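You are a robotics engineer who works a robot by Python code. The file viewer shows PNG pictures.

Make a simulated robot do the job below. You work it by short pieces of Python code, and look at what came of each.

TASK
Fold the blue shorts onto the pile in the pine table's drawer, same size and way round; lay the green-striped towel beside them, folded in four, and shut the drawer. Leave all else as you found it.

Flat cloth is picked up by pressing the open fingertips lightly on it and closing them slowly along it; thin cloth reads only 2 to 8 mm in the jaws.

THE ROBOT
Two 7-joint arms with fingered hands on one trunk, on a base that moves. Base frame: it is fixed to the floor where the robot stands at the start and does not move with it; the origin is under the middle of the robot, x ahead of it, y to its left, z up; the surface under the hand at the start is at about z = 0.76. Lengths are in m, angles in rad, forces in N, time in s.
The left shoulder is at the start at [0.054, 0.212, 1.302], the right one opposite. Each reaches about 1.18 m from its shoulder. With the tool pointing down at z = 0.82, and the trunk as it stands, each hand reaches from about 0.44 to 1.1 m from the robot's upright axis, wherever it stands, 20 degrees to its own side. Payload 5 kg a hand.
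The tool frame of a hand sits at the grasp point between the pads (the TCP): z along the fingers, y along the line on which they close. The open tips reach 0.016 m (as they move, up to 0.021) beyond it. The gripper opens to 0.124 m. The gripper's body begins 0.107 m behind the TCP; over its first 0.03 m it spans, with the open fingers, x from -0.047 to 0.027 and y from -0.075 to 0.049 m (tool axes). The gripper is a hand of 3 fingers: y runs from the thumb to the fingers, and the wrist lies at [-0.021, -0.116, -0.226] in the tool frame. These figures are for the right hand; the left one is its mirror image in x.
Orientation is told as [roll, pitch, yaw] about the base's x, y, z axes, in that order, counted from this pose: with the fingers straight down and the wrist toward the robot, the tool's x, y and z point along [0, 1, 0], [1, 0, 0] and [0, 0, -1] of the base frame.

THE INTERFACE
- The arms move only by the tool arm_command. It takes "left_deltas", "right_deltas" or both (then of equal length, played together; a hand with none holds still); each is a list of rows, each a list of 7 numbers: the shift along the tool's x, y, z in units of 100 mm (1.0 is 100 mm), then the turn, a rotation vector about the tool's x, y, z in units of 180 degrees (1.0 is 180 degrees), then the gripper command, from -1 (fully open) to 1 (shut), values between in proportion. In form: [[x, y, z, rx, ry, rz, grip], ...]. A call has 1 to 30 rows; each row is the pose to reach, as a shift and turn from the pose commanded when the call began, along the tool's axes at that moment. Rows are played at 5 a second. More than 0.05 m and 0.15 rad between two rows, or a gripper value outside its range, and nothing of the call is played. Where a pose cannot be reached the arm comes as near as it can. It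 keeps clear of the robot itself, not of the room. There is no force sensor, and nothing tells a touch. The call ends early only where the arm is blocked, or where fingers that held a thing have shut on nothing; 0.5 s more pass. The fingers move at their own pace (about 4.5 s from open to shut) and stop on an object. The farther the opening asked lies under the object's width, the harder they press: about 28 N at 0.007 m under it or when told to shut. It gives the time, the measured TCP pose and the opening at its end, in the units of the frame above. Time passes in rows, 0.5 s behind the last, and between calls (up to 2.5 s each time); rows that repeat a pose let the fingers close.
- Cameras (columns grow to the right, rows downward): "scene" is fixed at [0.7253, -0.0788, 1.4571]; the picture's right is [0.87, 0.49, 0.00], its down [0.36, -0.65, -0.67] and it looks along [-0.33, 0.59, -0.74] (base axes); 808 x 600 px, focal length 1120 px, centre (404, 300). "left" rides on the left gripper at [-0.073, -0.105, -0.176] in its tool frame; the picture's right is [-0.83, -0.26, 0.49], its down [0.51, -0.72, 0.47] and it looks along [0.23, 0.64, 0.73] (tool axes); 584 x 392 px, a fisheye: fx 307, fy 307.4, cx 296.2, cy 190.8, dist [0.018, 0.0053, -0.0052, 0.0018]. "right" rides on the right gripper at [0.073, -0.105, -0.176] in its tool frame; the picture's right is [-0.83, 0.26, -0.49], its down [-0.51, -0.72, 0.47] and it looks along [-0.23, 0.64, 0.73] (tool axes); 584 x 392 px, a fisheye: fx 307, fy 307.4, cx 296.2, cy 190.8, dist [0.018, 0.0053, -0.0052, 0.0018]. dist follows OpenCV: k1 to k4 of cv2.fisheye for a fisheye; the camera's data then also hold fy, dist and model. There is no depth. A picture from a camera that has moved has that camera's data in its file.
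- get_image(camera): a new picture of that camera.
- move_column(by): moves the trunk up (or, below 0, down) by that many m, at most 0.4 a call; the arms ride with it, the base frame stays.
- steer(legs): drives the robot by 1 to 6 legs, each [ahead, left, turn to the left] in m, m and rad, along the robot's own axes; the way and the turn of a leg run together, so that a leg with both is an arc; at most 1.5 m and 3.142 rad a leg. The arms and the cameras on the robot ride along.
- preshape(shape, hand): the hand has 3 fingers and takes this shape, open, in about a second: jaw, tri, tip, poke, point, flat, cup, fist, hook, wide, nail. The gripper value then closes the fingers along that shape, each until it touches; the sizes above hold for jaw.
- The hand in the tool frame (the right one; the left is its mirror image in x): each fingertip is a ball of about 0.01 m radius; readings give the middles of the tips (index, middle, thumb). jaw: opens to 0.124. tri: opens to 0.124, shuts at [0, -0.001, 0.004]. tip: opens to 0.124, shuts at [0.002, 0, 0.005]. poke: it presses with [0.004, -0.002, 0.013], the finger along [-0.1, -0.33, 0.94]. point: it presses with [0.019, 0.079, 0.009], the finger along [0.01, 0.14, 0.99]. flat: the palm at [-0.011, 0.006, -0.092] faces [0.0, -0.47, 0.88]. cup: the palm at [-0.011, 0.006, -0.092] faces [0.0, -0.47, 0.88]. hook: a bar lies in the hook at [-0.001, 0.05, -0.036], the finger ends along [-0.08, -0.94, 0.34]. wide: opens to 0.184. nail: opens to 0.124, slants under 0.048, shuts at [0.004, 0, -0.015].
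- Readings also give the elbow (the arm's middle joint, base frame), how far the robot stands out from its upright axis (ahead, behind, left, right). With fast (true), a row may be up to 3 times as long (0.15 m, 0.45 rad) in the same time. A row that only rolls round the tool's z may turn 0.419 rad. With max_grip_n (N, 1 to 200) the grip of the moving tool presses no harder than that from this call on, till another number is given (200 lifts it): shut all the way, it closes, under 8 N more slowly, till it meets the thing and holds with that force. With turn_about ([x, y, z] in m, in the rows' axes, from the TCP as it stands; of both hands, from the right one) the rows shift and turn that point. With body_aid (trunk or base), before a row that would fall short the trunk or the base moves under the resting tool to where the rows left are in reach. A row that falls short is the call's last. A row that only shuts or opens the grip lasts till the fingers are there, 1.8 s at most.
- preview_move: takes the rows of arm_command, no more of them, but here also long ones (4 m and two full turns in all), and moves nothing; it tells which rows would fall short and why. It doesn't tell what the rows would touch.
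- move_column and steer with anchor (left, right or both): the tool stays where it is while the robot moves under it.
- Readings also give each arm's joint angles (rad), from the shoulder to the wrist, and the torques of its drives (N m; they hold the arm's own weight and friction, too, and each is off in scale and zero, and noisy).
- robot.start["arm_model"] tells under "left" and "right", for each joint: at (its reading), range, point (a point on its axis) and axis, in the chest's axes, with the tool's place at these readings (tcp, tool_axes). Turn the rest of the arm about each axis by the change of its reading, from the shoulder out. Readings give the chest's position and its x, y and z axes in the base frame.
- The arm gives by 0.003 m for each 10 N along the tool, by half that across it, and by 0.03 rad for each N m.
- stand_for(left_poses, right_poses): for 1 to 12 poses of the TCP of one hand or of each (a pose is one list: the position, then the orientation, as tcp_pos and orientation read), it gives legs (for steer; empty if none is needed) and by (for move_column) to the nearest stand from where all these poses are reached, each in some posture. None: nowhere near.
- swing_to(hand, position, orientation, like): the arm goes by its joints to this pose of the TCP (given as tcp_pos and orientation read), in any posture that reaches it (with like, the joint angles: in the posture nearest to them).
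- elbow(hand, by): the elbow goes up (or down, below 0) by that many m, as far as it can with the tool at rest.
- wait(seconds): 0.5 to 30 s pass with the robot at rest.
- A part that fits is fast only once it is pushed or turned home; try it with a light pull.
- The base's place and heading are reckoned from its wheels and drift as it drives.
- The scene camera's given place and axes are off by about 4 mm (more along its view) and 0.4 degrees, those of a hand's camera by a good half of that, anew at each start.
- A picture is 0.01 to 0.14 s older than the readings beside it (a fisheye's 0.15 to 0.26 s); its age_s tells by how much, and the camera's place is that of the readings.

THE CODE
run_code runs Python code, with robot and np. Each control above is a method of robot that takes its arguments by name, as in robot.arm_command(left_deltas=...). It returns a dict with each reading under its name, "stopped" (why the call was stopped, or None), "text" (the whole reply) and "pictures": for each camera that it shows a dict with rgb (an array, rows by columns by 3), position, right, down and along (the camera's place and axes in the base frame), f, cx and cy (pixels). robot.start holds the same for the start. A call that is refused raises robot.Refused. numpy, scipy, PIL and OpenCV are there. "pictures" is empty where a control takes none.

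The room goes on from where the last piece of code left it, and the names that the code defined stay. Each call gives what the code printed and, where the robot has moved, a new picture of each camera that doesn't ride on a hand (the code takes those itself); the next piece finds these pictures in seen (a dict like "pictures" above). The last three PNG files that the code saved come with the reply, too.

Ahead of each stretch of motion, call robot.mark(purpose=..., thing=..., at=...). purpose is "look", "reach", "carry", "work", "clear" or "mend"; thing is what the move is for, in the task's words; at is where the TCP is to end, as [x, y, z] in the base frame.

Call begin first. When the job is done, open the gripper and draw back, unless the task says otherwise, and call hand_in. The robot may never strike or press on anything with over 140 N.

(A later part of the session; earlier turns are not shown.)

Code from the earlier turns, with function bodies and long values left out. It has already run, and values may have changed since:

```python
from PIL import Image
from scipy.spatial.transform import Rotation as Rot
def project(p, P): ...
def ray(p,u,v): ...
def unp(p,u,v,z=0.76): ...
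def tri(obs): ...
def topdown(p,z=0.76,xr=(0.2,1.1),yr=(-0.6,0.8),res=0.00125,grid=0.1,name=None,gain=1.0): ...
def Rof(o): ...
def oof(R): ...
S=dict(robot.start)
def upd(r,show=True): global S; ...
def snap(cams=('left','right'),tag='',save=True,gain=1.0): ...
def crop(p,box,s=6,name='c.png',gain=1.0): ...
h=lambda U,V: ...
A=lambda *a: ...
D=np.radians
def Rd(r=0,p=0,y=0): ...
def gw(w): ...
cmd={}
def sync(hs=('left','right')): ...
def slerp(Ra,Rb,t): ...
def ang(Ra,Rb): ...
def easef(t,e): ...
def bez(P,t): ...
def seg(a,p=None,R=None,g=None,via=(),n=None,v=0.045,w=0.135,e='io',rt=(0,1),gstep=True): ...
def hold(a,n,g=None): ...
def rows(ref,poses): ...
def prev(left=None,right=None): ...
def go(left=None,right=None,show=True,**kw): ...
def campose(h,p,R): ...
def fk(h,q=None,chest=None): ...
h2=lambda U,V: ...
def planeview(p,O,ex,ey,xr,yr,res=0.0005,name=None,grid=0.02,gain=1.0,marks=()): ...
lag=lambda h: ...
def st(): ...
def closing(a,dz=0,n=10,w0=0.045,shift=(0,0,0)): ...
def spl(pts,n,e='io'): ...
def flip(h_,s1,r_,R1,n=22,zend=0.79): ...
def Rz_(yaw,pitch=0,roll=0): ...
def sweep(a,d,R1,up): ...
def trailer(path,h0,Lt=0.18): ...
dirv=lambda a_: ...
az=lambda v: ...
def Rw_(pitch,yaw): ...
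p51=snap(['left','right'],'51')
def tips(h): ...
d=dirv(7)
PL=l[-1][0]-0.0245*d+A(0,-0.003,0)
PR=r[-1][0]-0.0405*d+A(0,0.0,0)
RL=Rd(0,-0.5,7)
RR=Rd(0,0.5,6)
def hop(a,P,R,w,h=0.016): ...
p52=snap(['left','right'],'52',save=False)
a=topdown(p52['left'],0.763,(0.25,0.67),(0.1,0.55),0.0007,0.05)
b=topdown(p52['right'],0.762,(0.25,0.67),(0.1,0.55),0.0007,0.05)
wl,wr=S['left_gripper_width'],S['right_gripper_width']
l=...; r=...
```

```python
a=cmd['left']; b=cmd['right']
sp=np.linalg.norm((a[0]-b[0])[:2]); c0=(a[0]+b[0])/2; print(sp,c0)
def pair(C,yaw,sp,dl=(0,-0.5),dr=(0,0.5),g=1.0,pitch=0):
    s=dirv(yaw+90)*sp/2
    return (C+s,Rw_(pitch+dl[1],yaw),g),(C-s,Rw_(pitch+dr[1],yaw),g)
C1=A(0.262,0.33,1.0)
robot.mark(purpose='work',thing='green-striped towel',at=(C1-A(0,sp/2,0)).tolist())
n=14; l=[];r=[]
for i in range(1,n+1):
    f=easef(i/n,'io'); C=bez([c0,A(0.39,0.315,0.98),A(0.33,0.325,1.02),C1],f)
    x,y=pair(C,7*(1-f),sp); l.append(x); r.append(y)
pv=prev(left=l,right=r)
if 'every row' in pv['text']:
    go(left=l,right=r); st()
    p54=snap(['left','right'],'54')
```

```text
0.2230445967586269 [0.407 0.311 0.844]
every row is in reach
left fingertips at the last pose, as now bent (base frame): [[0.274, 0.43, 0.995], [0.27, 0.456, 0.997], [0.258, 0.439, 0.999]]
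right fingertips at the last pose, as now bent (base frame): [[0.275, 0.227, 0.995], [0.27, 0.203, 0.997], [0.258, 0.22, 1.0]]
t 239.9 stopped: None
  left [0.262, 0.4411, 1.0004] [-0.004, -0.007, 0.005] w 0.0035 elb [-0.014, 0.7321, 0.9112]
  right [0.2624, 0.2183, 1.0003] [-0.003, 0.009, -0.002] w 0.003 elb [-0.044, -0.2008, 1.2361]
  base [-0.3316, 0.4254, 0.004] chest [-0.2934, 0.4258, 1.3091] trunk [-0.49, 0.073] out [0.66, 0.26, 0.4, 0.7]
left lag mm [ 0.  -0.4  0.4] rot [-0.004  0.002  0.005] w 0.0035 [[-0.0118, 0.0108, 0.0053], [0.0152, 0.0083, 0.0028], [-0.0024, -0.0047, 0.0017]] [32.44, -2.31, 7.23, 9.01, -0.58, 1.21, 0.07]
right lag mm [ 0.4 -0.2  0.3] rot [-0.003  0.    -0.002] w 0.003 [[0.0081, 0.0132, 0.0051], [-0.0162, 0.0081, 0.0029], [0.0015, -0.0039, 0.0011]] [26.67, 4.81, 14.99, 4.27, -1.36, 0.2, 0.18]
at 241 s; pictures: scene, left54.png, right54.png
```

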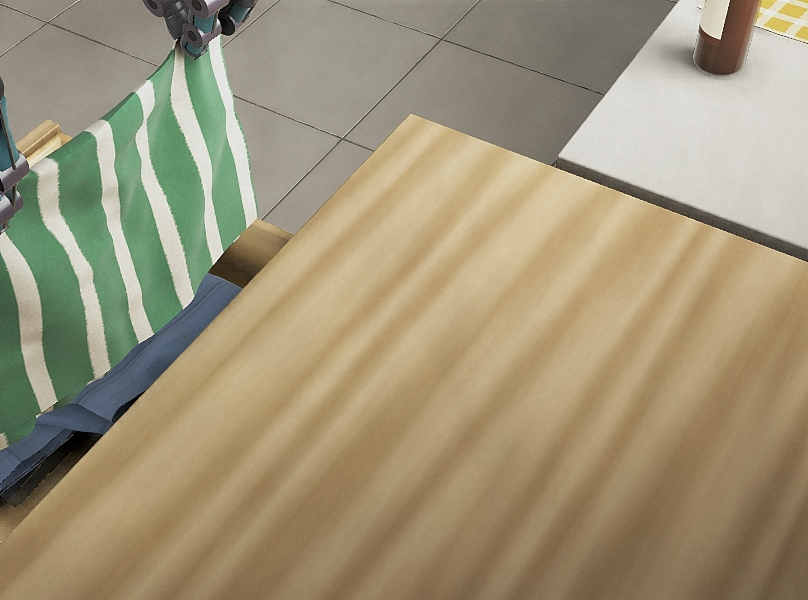

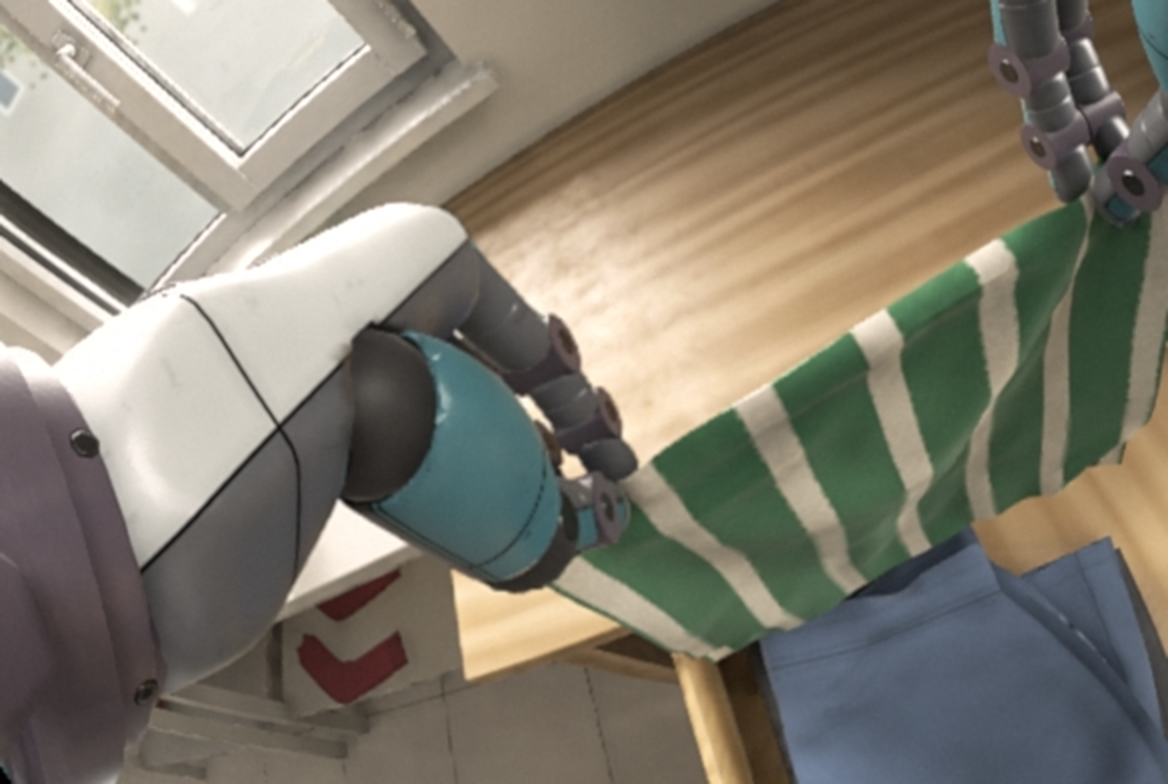

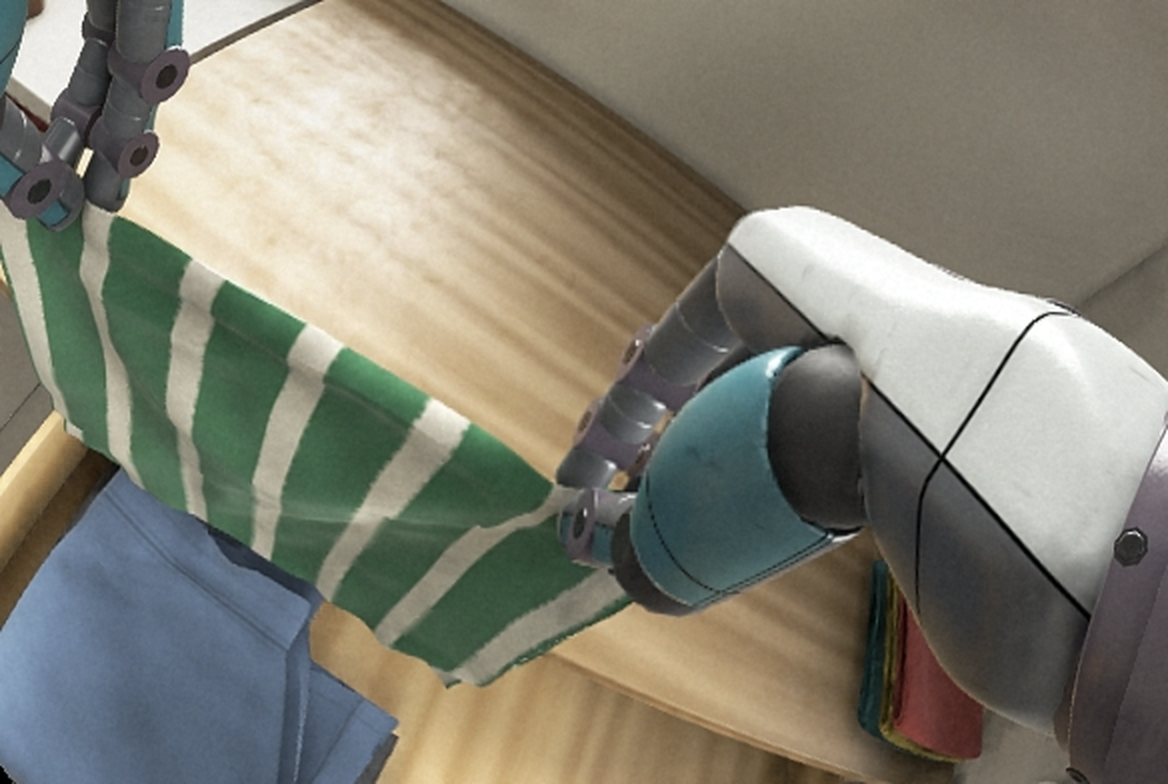

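```python
sc=seen['scene']
crop(p54['left'],(440,160,584,300),7,'c1.png',1.3); crop(p54['right'],(150,250,300,360),7,'c2.png',1.3)
nb={'s6':((790,624),(130,476)),'s5':((853,587),(197,516)),'s4':((920,552),(262,556)),'s3':((985,516),(325,596)),'s2':((1052,492),(385,641)),'s1':((1128,438),(470,680))}
fs={'s6':(216,262),'s5':(187,303),'s4':(146,339),'s3':(102,376),'s2':(48,408)}
for k,(a,b) in nb.items():
    P,e=tri([(p54['left'],*h2(*a)),(p54['right'],*h2(*b))]); print(k,P,round(e[0],4),project(sc,P),fs.get(k))
```

```text
s6 [0.236 0.421 0.803] 0.0032 [184.542 227.395] (216, 262)
s5 [0.244 0.378 0.777] 0.0036 [166.128 284.96 ] (187, 303)
s4 [0.245 0.329 0.771] 0.003 [131.605 329.235] (146, 339)
s3 [0.242 0.282 0.776] 0.0032 [ 88.728 363.487] (102, 376)
s2 [0.233 0.235 0.772] 0.0019 [ 40.059 404.789] (48, 408)
s1 [0.228 0.179 0.796] 0.0013 [-25.12  435.947] None
at 241 s; pictures: c1.png, c2.png
```

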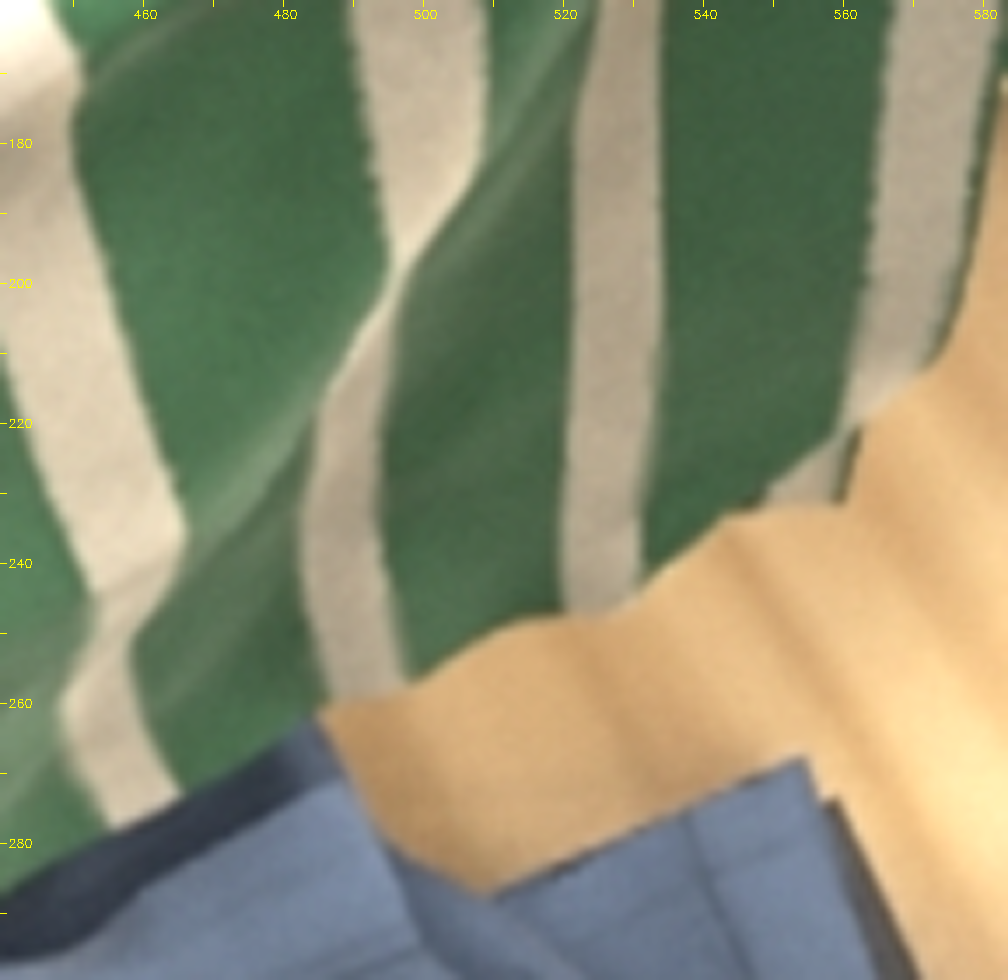

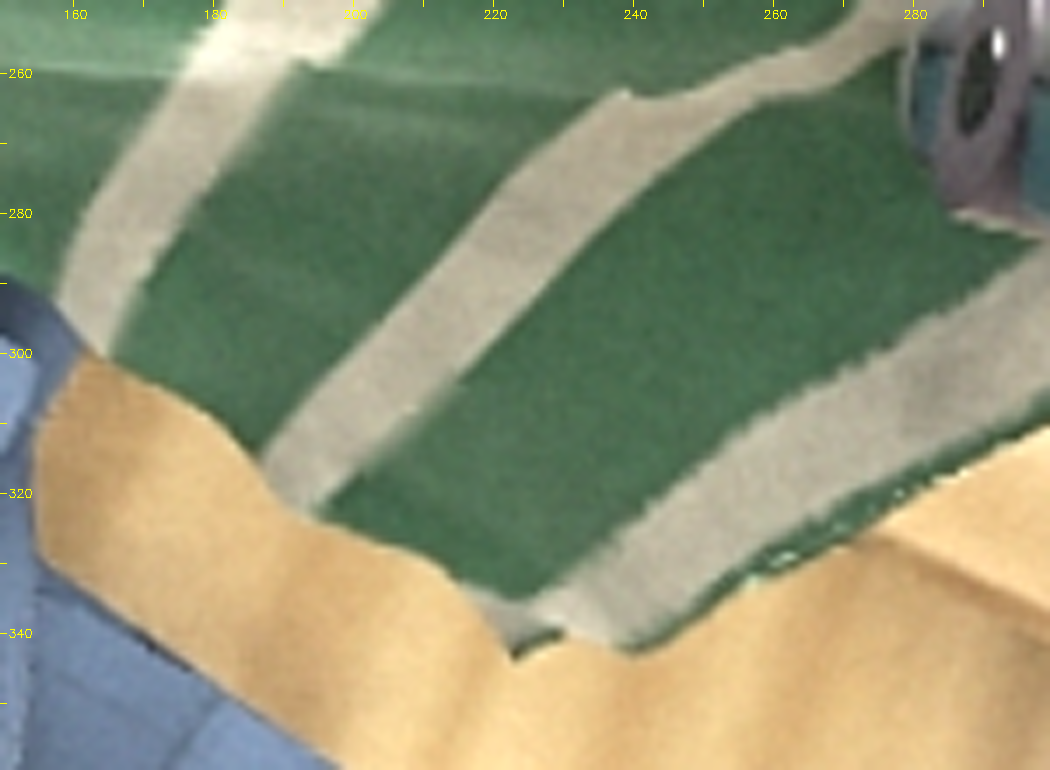

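```python
f=spl([C1,A(0.287,0.33,0.948),A(0.37,0.33,0.872),A(0.47,0.33,0.812),A(0.553,0.33,0.786)],0)
robot.mark(purpose='work',thing='green-striped towel',at=[0.553,0.33-sp/2,0.786])
n=20; l=[];r=[]
for i in range(1,n+1):
    t=easef(i/n,'io'); x,y=pair(f(t),-1.5*t,sp); l.append((x[0]+A(0,0,0.002*t),x[1],x[2])); r.append(y)
pv=prev(left=l,right=r)
if 'every row' in pv['text']:
    go(left=l,right=r); st()
    p55=snap(['left','right'],'55')
```

```text
every row is in reach
left fingertips at the last pose, as now bent (base frame): [[0.567, 0.43, 0.784], [0.564, 0.456, 0.785], [0.552, 0.439, 0.787]]
right fingertips at the last pose, as now bent (base frame): [[0.563, 0.226, 0.781], [0.557, 0.202, 0.783], [0.546, 0.22, 0.786]]
t 245.1 stopped: None
  left [0.5559, 0.4413, 0.7887] [-0.002, -0.004, -0.025] w 0.0035 elb [0.056, 0.681, 0.9589]
  right [0.5498, 0.2184, 0.7861] [0.002, 0.009, -0.025] w 0.003 elb [0.092, -0.0488, 1.142]
  base [-0.3316, 0.4254, 0.004] chest [-0.294, 0.4257, 1.3102] trunk [-0.49, 0.073] out [0.95, 0.26, 0.35, 0.56]
left lag mm [-0.  -0.2  0.7] rot [-0.002  0.005  0.001] w 0.0035 [[-0.0118, 0.0108, 0.0053], [0.0152, 0.0083, 0.0028], [-0.0024, -0.0047, 0.0017]] [46.01, -2.65, 8.03, 13.59, -0.47, 1.35, 0.24]
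right lag mm [-0.3 -0.1  0.1] rot [0.002 0.    0.001] w 0.003 [[0.0081, 0.0132, 0.0051], [-0.0162, 0.0081, 0.0029], [0.0015, -0.0039, 0.0011]] [42.19, 4.84, 16.81, 5.61, -0.7, 0.39, -0.02]
at 245 s; pictures: scene, left55.png, right55.png
```

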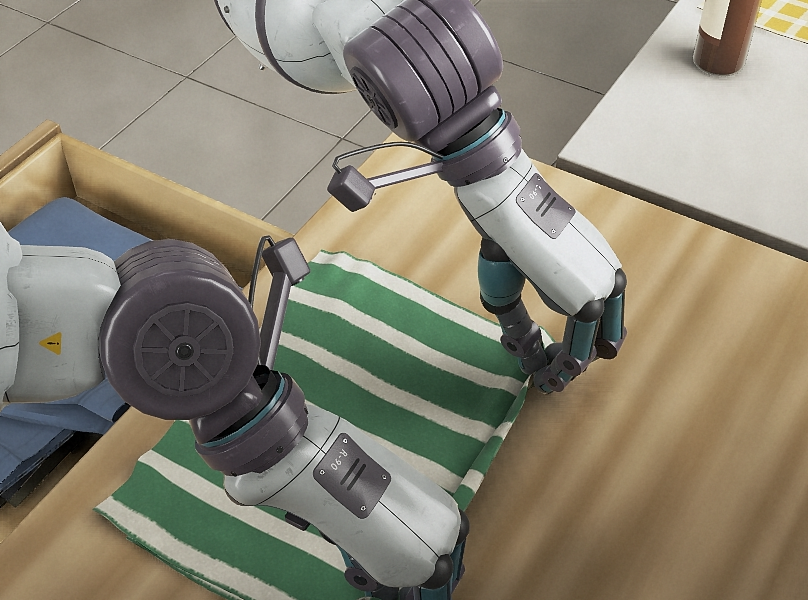

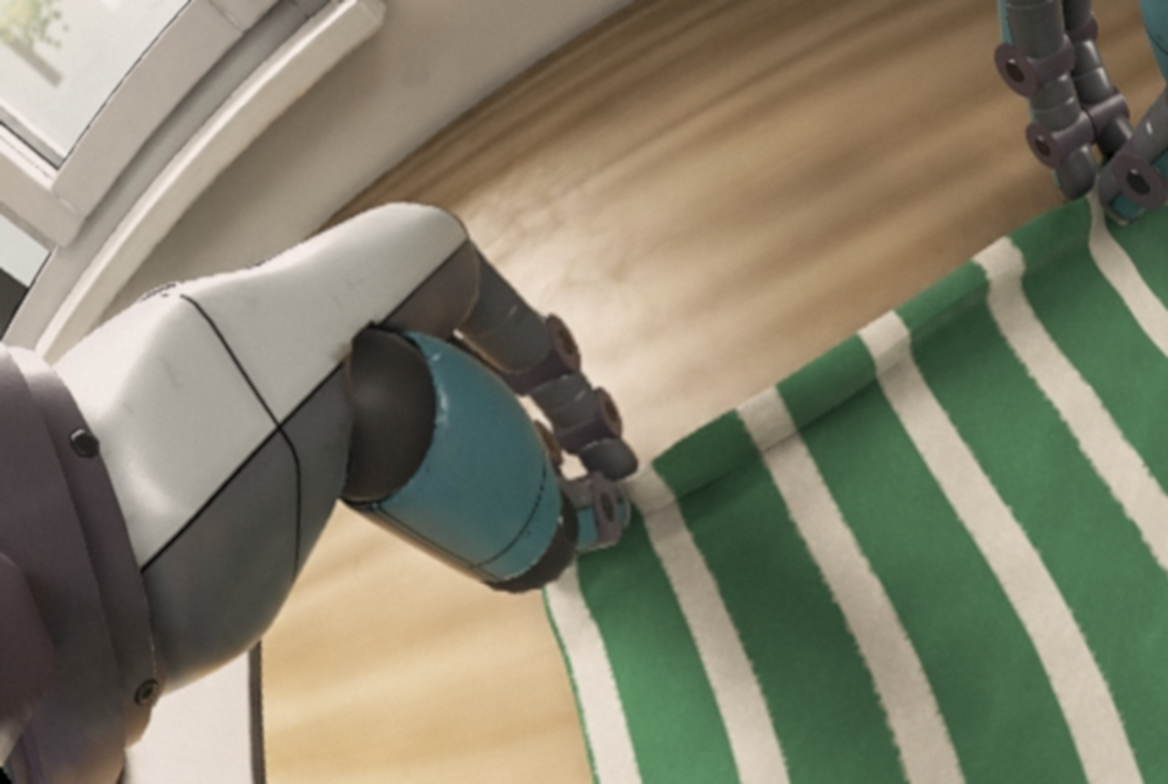

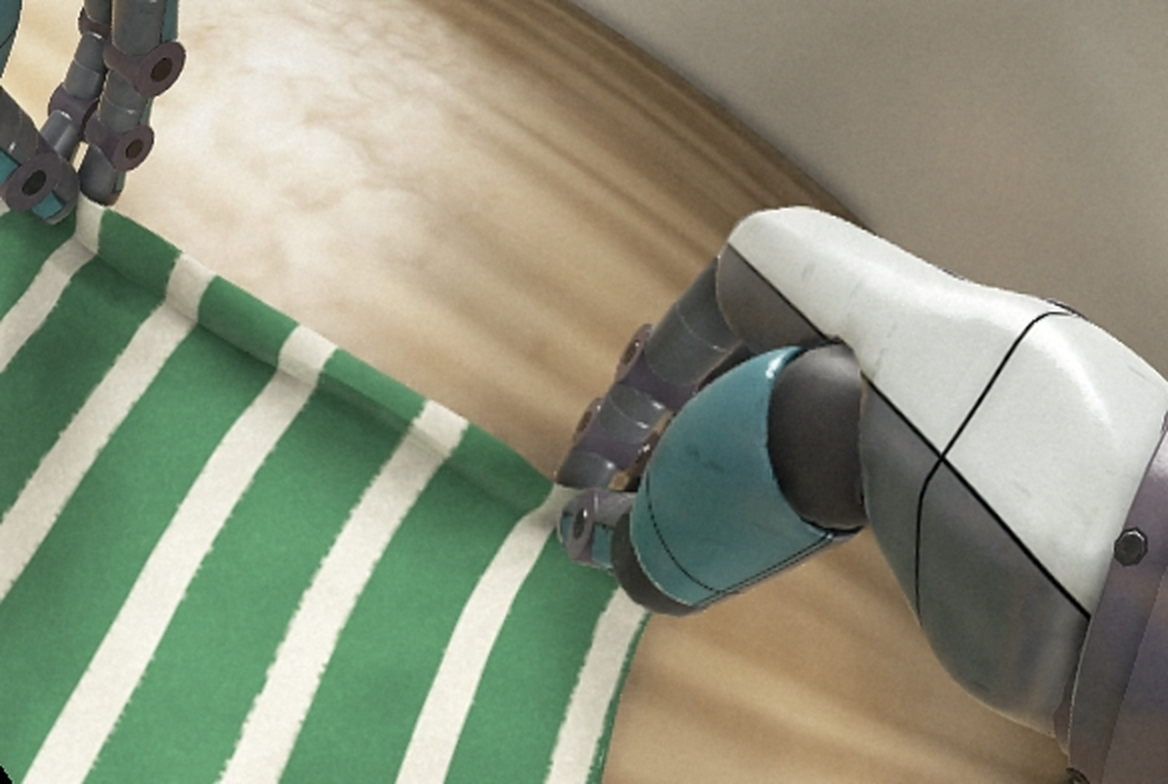

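```python
sc=seen['scene']
topdown(sc,0.764,(0.25,0.65),(0.1,0.55),0.0006,0.05,'tds.png')
crop(sc,(80,420,280,600),5,'c1.png',1.2)
print(unp(sc,93,509,0.763),unp(sc,321,249,0.763))
```

```text
[0.323 0.186 0.763] [0.326 0.488 0.763]
at 245 s; pictures: tds.png, c1.png
```

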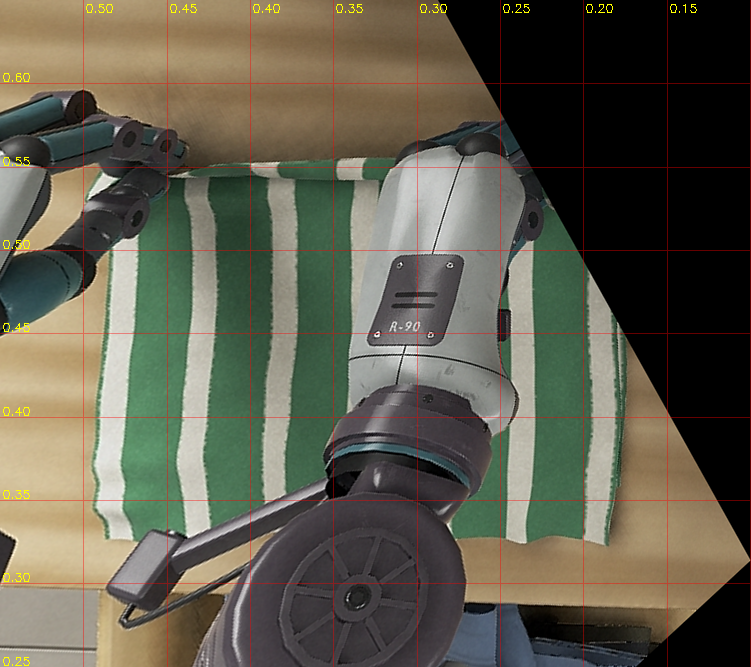

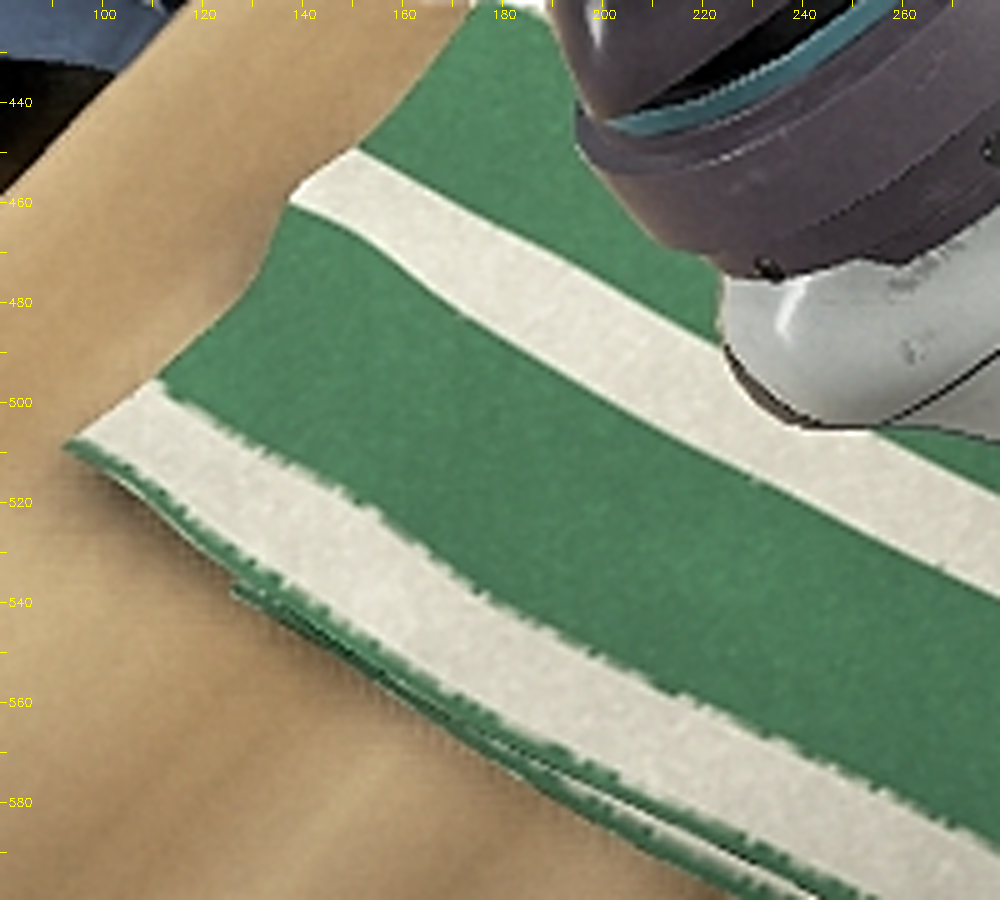

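```python
print(unp(sc,126,538,0.762))
a=cmd['left']; b=cmd['right']
robot.mark(purpose='work',thing='green-striped towel',at=[0.548,float(b[0][1]),0.776])
def opening(a,w1,n,shift=(0,0,0),w0=0.0):
    return [(a[0]+np.asarray(shift)*i/n,a[1],gw(w0+(w1-w0)*i/n)) for i in range(1,n+1)]
l=opening(a,0.05,8,A(0.0,0,0.004)); r=opening(b,0.05,8,A(0.0,0,0.004))
l+=hold(l[-1],2); r+=hold(r[-1],2)
l+=seg(l[-1],A(0.551,a[0][1],0.7785),Rd(0,0,-1.5),n=3); r+=seg(r[-1],A(0.545,b[0][1],0.776),Rd(0,0,-1.5),n=3)
go(left=l,right=r); st()
p56=snap(['left','right'],'56')
```

```text
[0.358 0.179 0.762]
t 250.7 stopped: None
  left [0.5509, 0.4413, 0.7789] [-0.002, -0.005, -0.023] w 0.0482 elb [0.0531, 0.6848, 0.9552]
  right [0.5445, 0.2183, 0.7766] [0.005, 0.0, -0.025] w 0.0474 elb [0.0879, -0.0509, 1.1348]
  base [-0.3316, 0.4254, 0.004] chest [-0.2941, 0.4255, 1.3096] trunk [-0.49, 0.073] out [0.96, 0.26, 0.35, 0.56]
left lag mm [-0.1 -0.2  0.4] rot [-0.002 -0.005  0.003] w 0.0482 [[-0.0089, 0.0348, 0.0052], [0.0157, 0.0348, 0.0055], [-0.0005, -0.0358, 0.0043]] [44.06, -4.22, 9.23, 12.89, -0.27, 1.41, 0.1]
right lag mm [-0.5 -0.2  0.6] rot [ 0.005 -0.     0.001] w 0.0474 [[0.0085, 0.0357, 0.0054], [-0.0158, 0.0358, 0.0045], [-0.0006, -0.0344, 0.0042]] [42.67, 5.14, 15.87, 4.77, -0.65, 0.47, 0.0]
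at 251 s; pictures: scene, left56.png, right56.png
```

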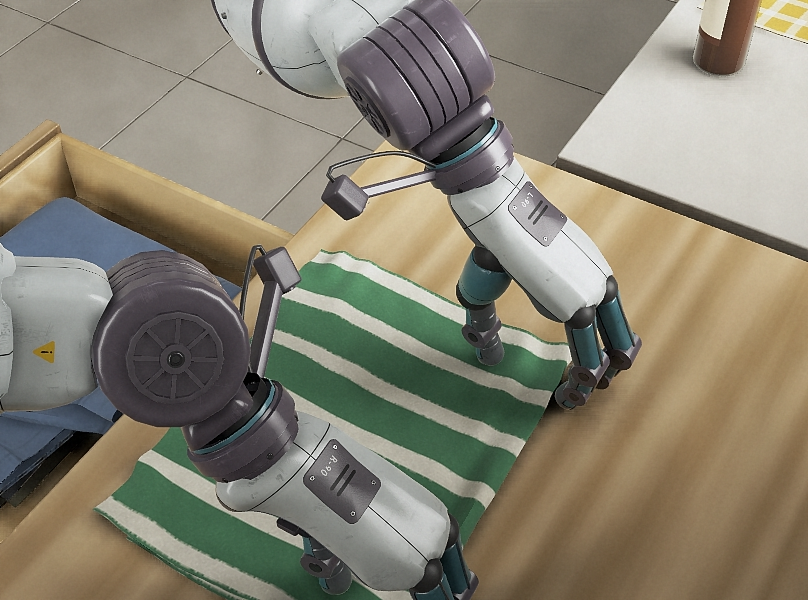

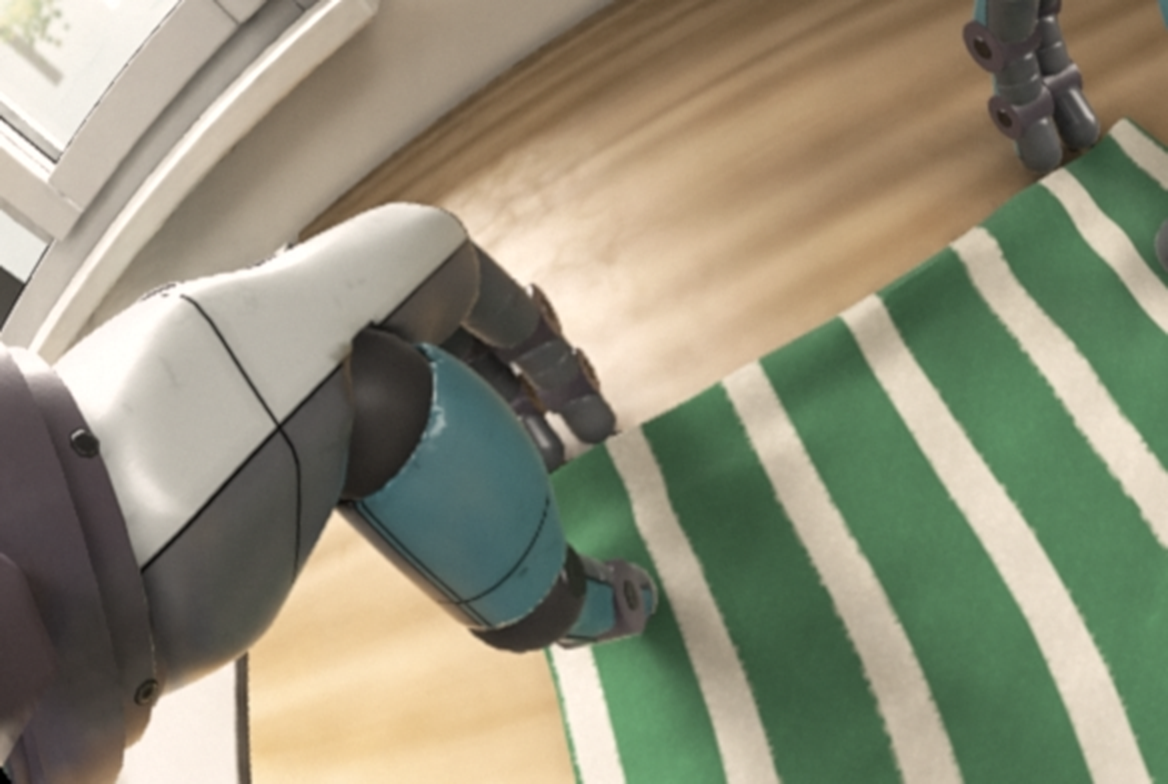

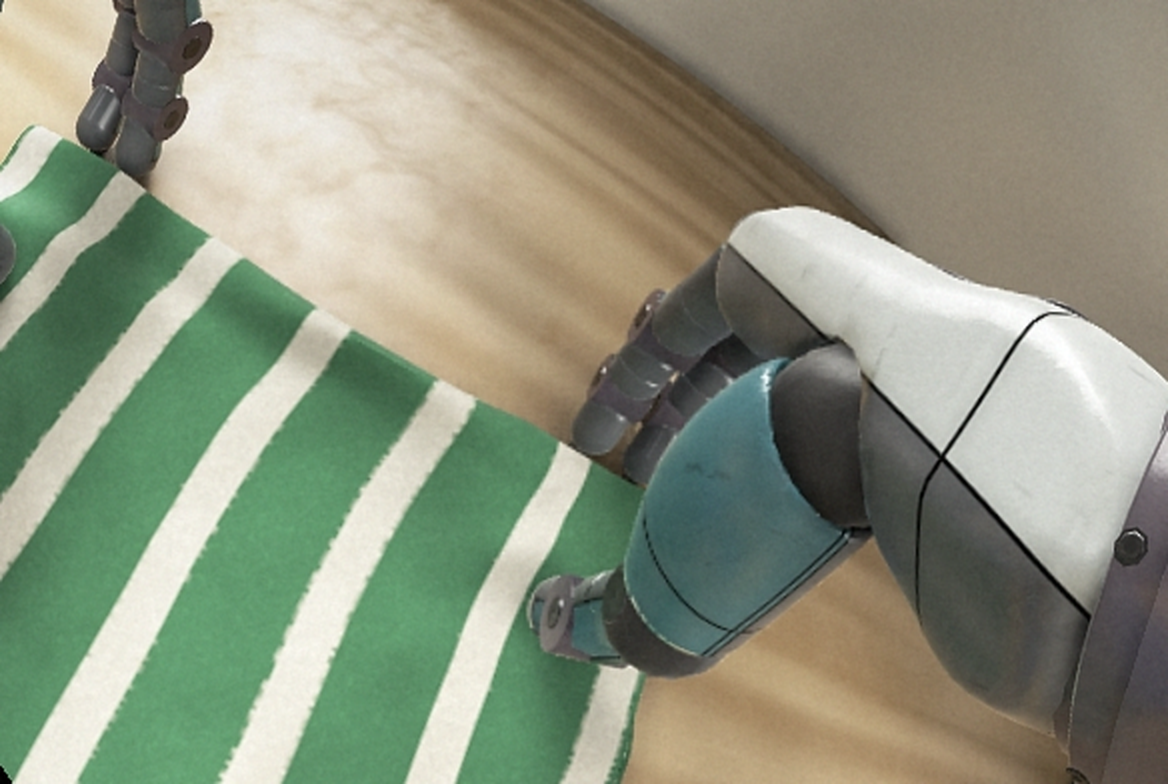

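```python
a=cmd['left']; b=cmd['right']
robot.mark(purpose='work',thing='green-striped towel',at=(b[0]+A(0.03,0,0)).tolist())
l=seg(a,a[0]+A(0.026,0,-0.0008),via=[a[0]+A(0,0,-0.001)],n=7); r=seg(b,b[0]+A(0.032,0,-0.0006),via=[b[0]+A(0,0,-0.001)],n=7)
go(left=l,right=r); st()
p57=snap(['left','right','scene'],'57',save=False)
sc=p57['scene']
crop(sc,(80,420,280,600),5,'c1.png',1.2)
topdown(sc,0.764,(0.25,0.65),(0.1,0.55),0.0006,0.05,'tds.png');
```

```text
t 252.6 stopped: None
  left [0.5773, 0.4408, 0.7782] [0.0, 0.0, -0.024] w 0.049 elb [0.0709, 0.6711, 0.9719]
  right [0.5765, 0.2187, 0.7761] [0.005, 0.0, -0.025] w 0.0477 elb [0.104, -0.028, 1.1358]
  base [-0.3316, 0.4254, 0.004] chest [-0.2941, 0.4257, 1.3097] trunk [-0.49, 0.073] out [0.99, 0.26, 0.34, 0.54]
left lag mm [ 0.3 -0.7  0.5] rot [0.    0.    0.002] w 0.049 [[-0.0089, 0.0348, 0.0052], [0.0157, 0.0348, 0.0055], [-0.0005, -0.0358, 0.0043]] [45.35, -3.11, 7.33, 12.22, -0.31, 1.25, 0.15]
right lag mm [-0.5  0.2  0.7] rot [ 0.005 -0.     0.001] w 0.0477 [[0.0085, 0.0357, 0.0054], [-0.0158, 0.0358, 0.0045], [-0.0006, -0.0344, 0.0042]] [43.99, 4.37, 15.25, 5.6, -0.65, 0.38, 0.11]
at 253 s; pictures: scene, c1.png, tds.png
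```

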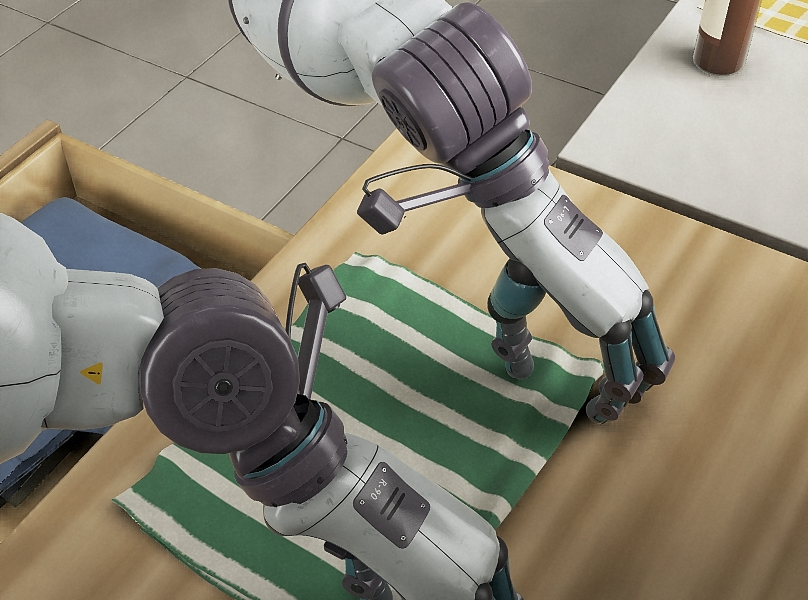

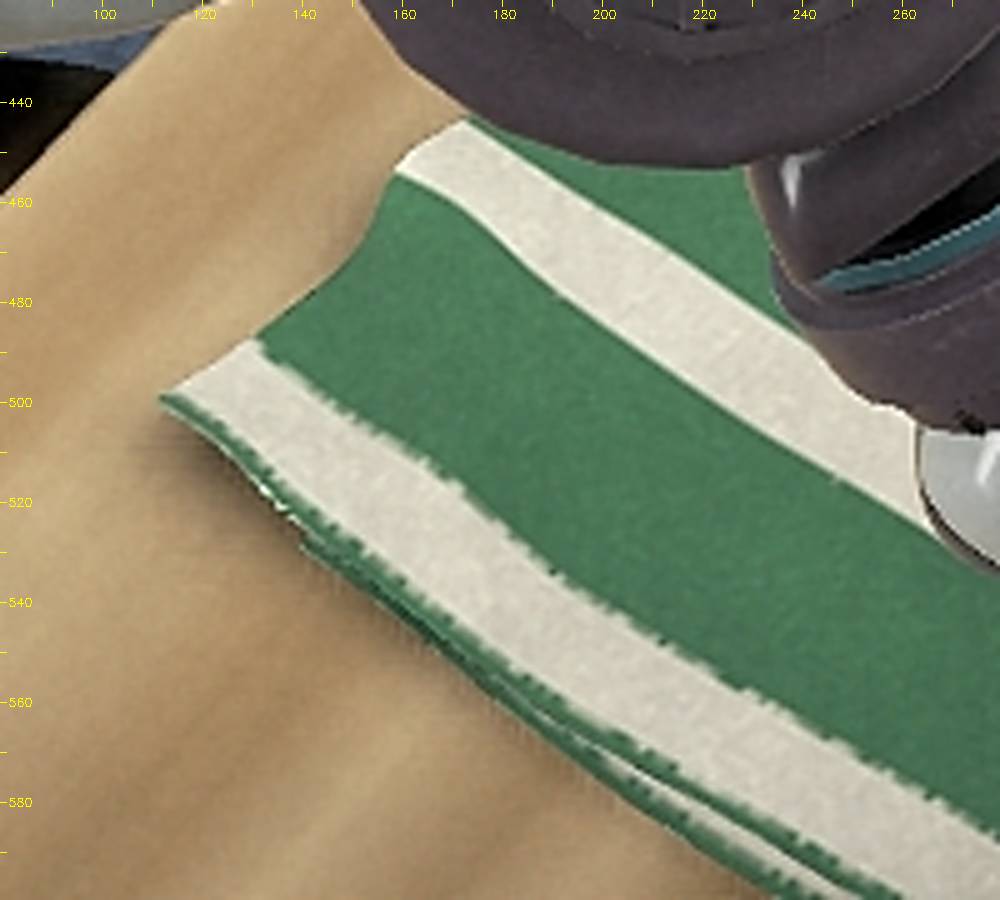

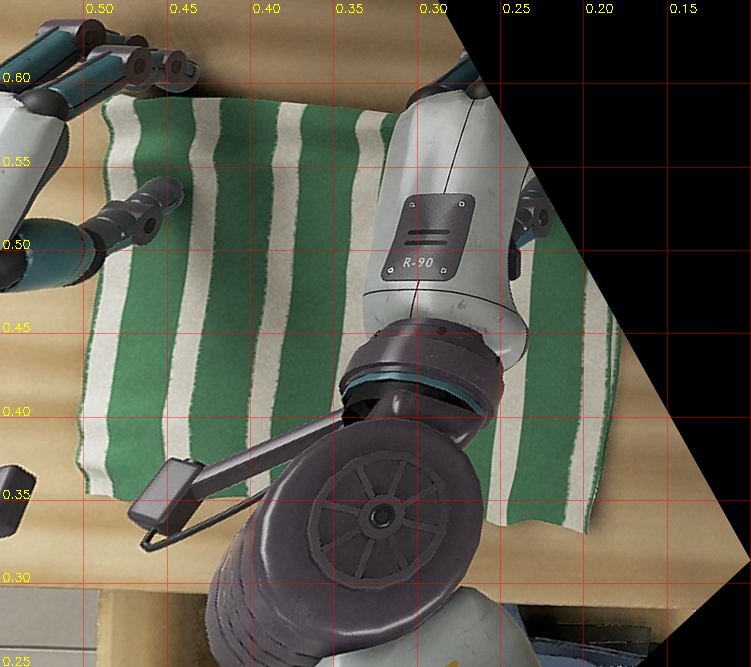

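```python
def Rt(yaw,tilt=0.0):  # tilt>0: fingers lower than the thumb
    return Rot.from_euler('z',D(yaw)).as_matrix()@Rd(0,tilt,0)
HL=A(0.400,0.349,0.825); HR=A(0.546,0.327,0.825)
robot.mark(purpose='reach',thing='green-striped towel',at=[0.546,0.327,0.775])
a=cmd['left']; b=cmd['right']; n=22
l=seg(a,HL,Rt(-94,-0.3),gw(0.06),via=[a[0]+A(0,0,0.08),A(0.45,0.44,0.87),HL+A(0,0.02,0.04)],n=n,rt=(0.08,1))
r=seg(b,HR,Rt(86,-0.3),gw(0.06),via=[b[0]+A(0,0,0.08),A(0.57,0.22,0.87),HR+A(0,-0.02,0.04)],n=n,rt=(0.08,1))
print(max(ang(x[1],y[1]) for x,y in zip(l[:-1],l[1:])),max(ang(x[1],y[1]) for x,y in zip(r[:-1],r[1:])))
pv=prev(left=l,right=r)
```

```text
0.10151862050650438 0.09603118744183858
every row is in reach
left fingertips at the last pose, as now bent (base frame): [[0.388, 0.314, 0.82], [0.413, 0.313, 0.821], [0.402, 0.385, 0.821]]
right fingertips at the last pose, as now bent (base frame): [[0.54, 0.363, 0.821], [0.564, 0.361, 0.821], [0.543, 0.292, 0.821]]
at 253 s; pictures: scene
```

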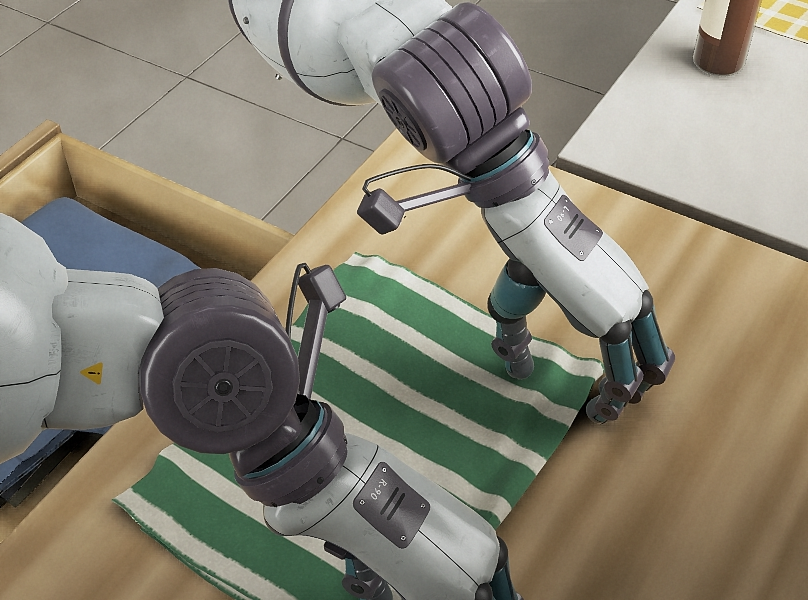

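```python
go(left=l,right=r); st()
p58=snap(['left','right'],'58')
```

```text
t 257.4 stopped: None
  left [0.3999, 0.3488, 0.8244] [0.004, -0.006, -1.641] w 0.0589 elb [0.076, 0.7243, 0.987]
  right [0.5457, 0.3274, 0.8254] [0.003, -0.009, 1.504] w 0.0578 elb [0.1511, 0.0653, 1.14]
  base [-0.3316, 0.4254, 0.004] chest [-0.2939, 0.4257, 1.3098] trunk [-0.49, 0.073] out [0.94, 0.26, 0.4, 0.45]
left lag mm [-0.1 -0.2 -0.6] rot [-0.001 -0.004 -0.   ] w 0.0589 [[-0.0088, 0.0391, 0.0056], [0.0156, 0.039, 0.0053], [0.0001, -0.0418, 0.0025]] [44.83, -2.52, 11.69, 11.66, 1.39, 0.86, 0.33]
right lag mm [-0.3  0.4  0.4] rot [0.004 0.003 0.003] w 0.0578 [[0.0078, 0.0384, 0.0047], [-0.0159, 0.0399, 0.0057], [0.0002, -0.0409, 0.0043]] [49.22, 1.32, 13.23, 7.05, 1.4, 0.21, 0.1]
at 257 s; pictures: scene, left58.png, right58.png
```

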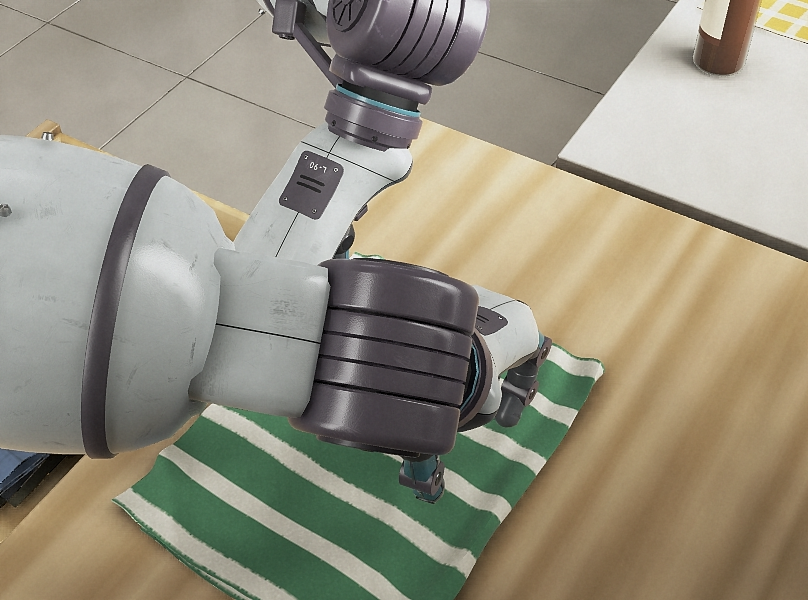

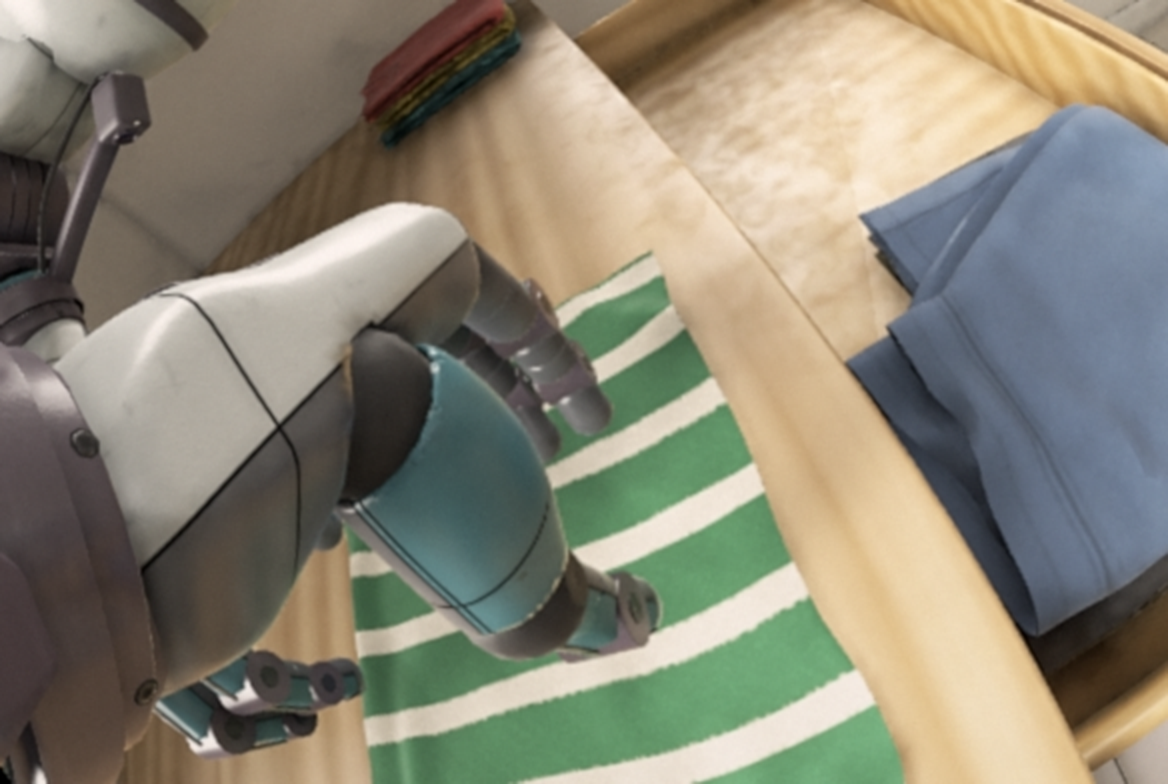

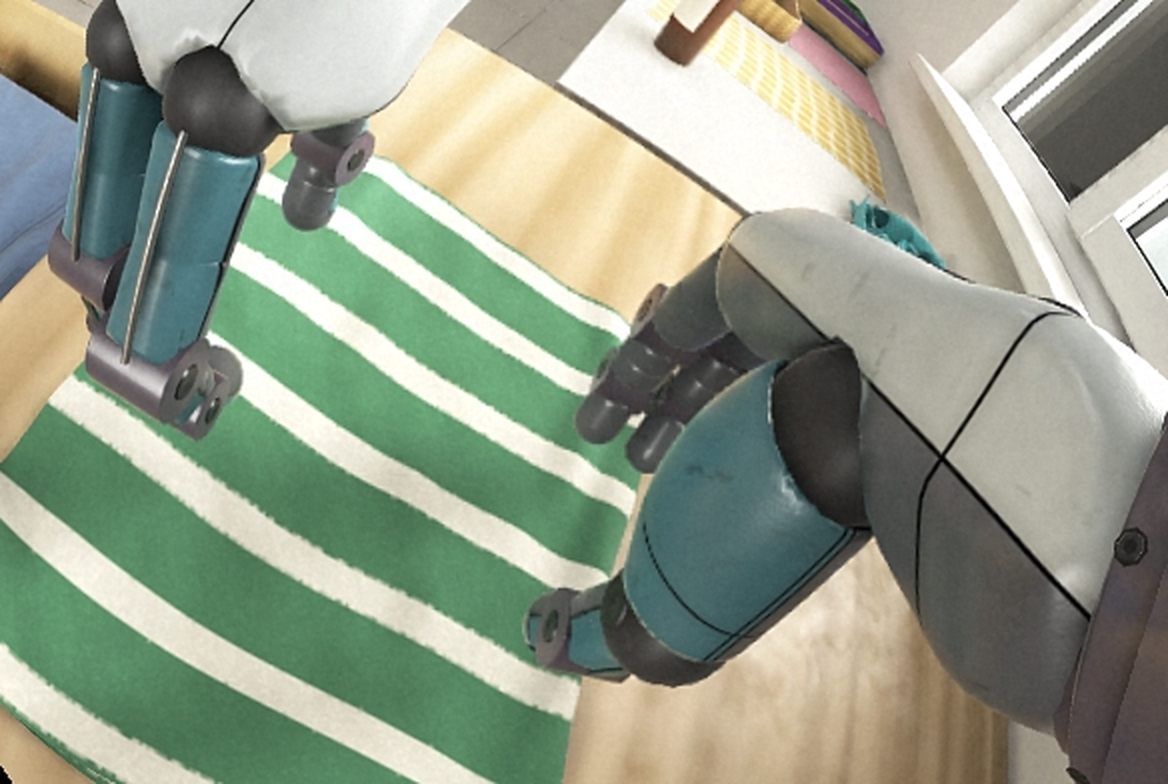

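```python
a=topdown(p58['left'],0.767,(0.27,0.65),(0.12,0.55),0.0007,0.05)
b=topdown(p58['right'],0.767,(0.27,0.65),(0.12,0.55),0.0007,0.05)
Image.fromarray(np.hstack([a,b])).save('td.png')
topdown(p58['left'],0.65,(-0.1,0.35),(-0.3,0.4),0.0008,0.05,'td2.png')
print('L s4',unp(p58['left'],*h2(758,478),0.766),unp(p58['left'],*h2(600,553),0.767))
print('R s4',unp(p58['right'],*h2(590,585),0.772),unp(p58['right'],*h2(500,543),0.769))
print(tri([(p58['left'],*h2(357,645)),(p58['right'],*h2(597,588))]))
for xs in [(0.06,0.205)]:
    for y,z in [(0.16,0.86),(0.02,0.67)]:
        prev(left=[(A(xs[0],y,z),Rt(-92),1)],right=[(A(xs[1],y,z),Rt(88),1)])
```

```text
L s4 [0.348 0.345 0.766] [0.425 0.336 0.767]
R s4 [0.575 0.322 0.772] [0.532 0.325 0.769]
(array([0.575, 0.319, 0.778]), [0.0005968006036341264, 0.0005968006036338373])
every row is in reach
left fingertips at the last pose, as now bent (base frame): [[0.049, 0.121, 0.855], [0.074, 0.119, 0.855], [0.061, 0.201, 0.857]]
right fingertips at the last pose, as now bent (base frame): [[0.198, 0.199, 0.856], [0.222, 0.199, 0.856], [0.203, 0.119, 0.857]]
every row is in reach
left fingertips at the last pose, as now bent (base frame): [[0.05, -0.019, 0.665], [0.075, -0.021, 0.665], [0.061, 0.061, 0.667]]
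right fingertips at the last pose, as now bent (base frame): [[0.198, 0.059, 0.665], [0.222, 0.06, 0.665], [0.203, -0.021, 0.666]]
at 257 s; pictures: scene, td.png, td2.png
```

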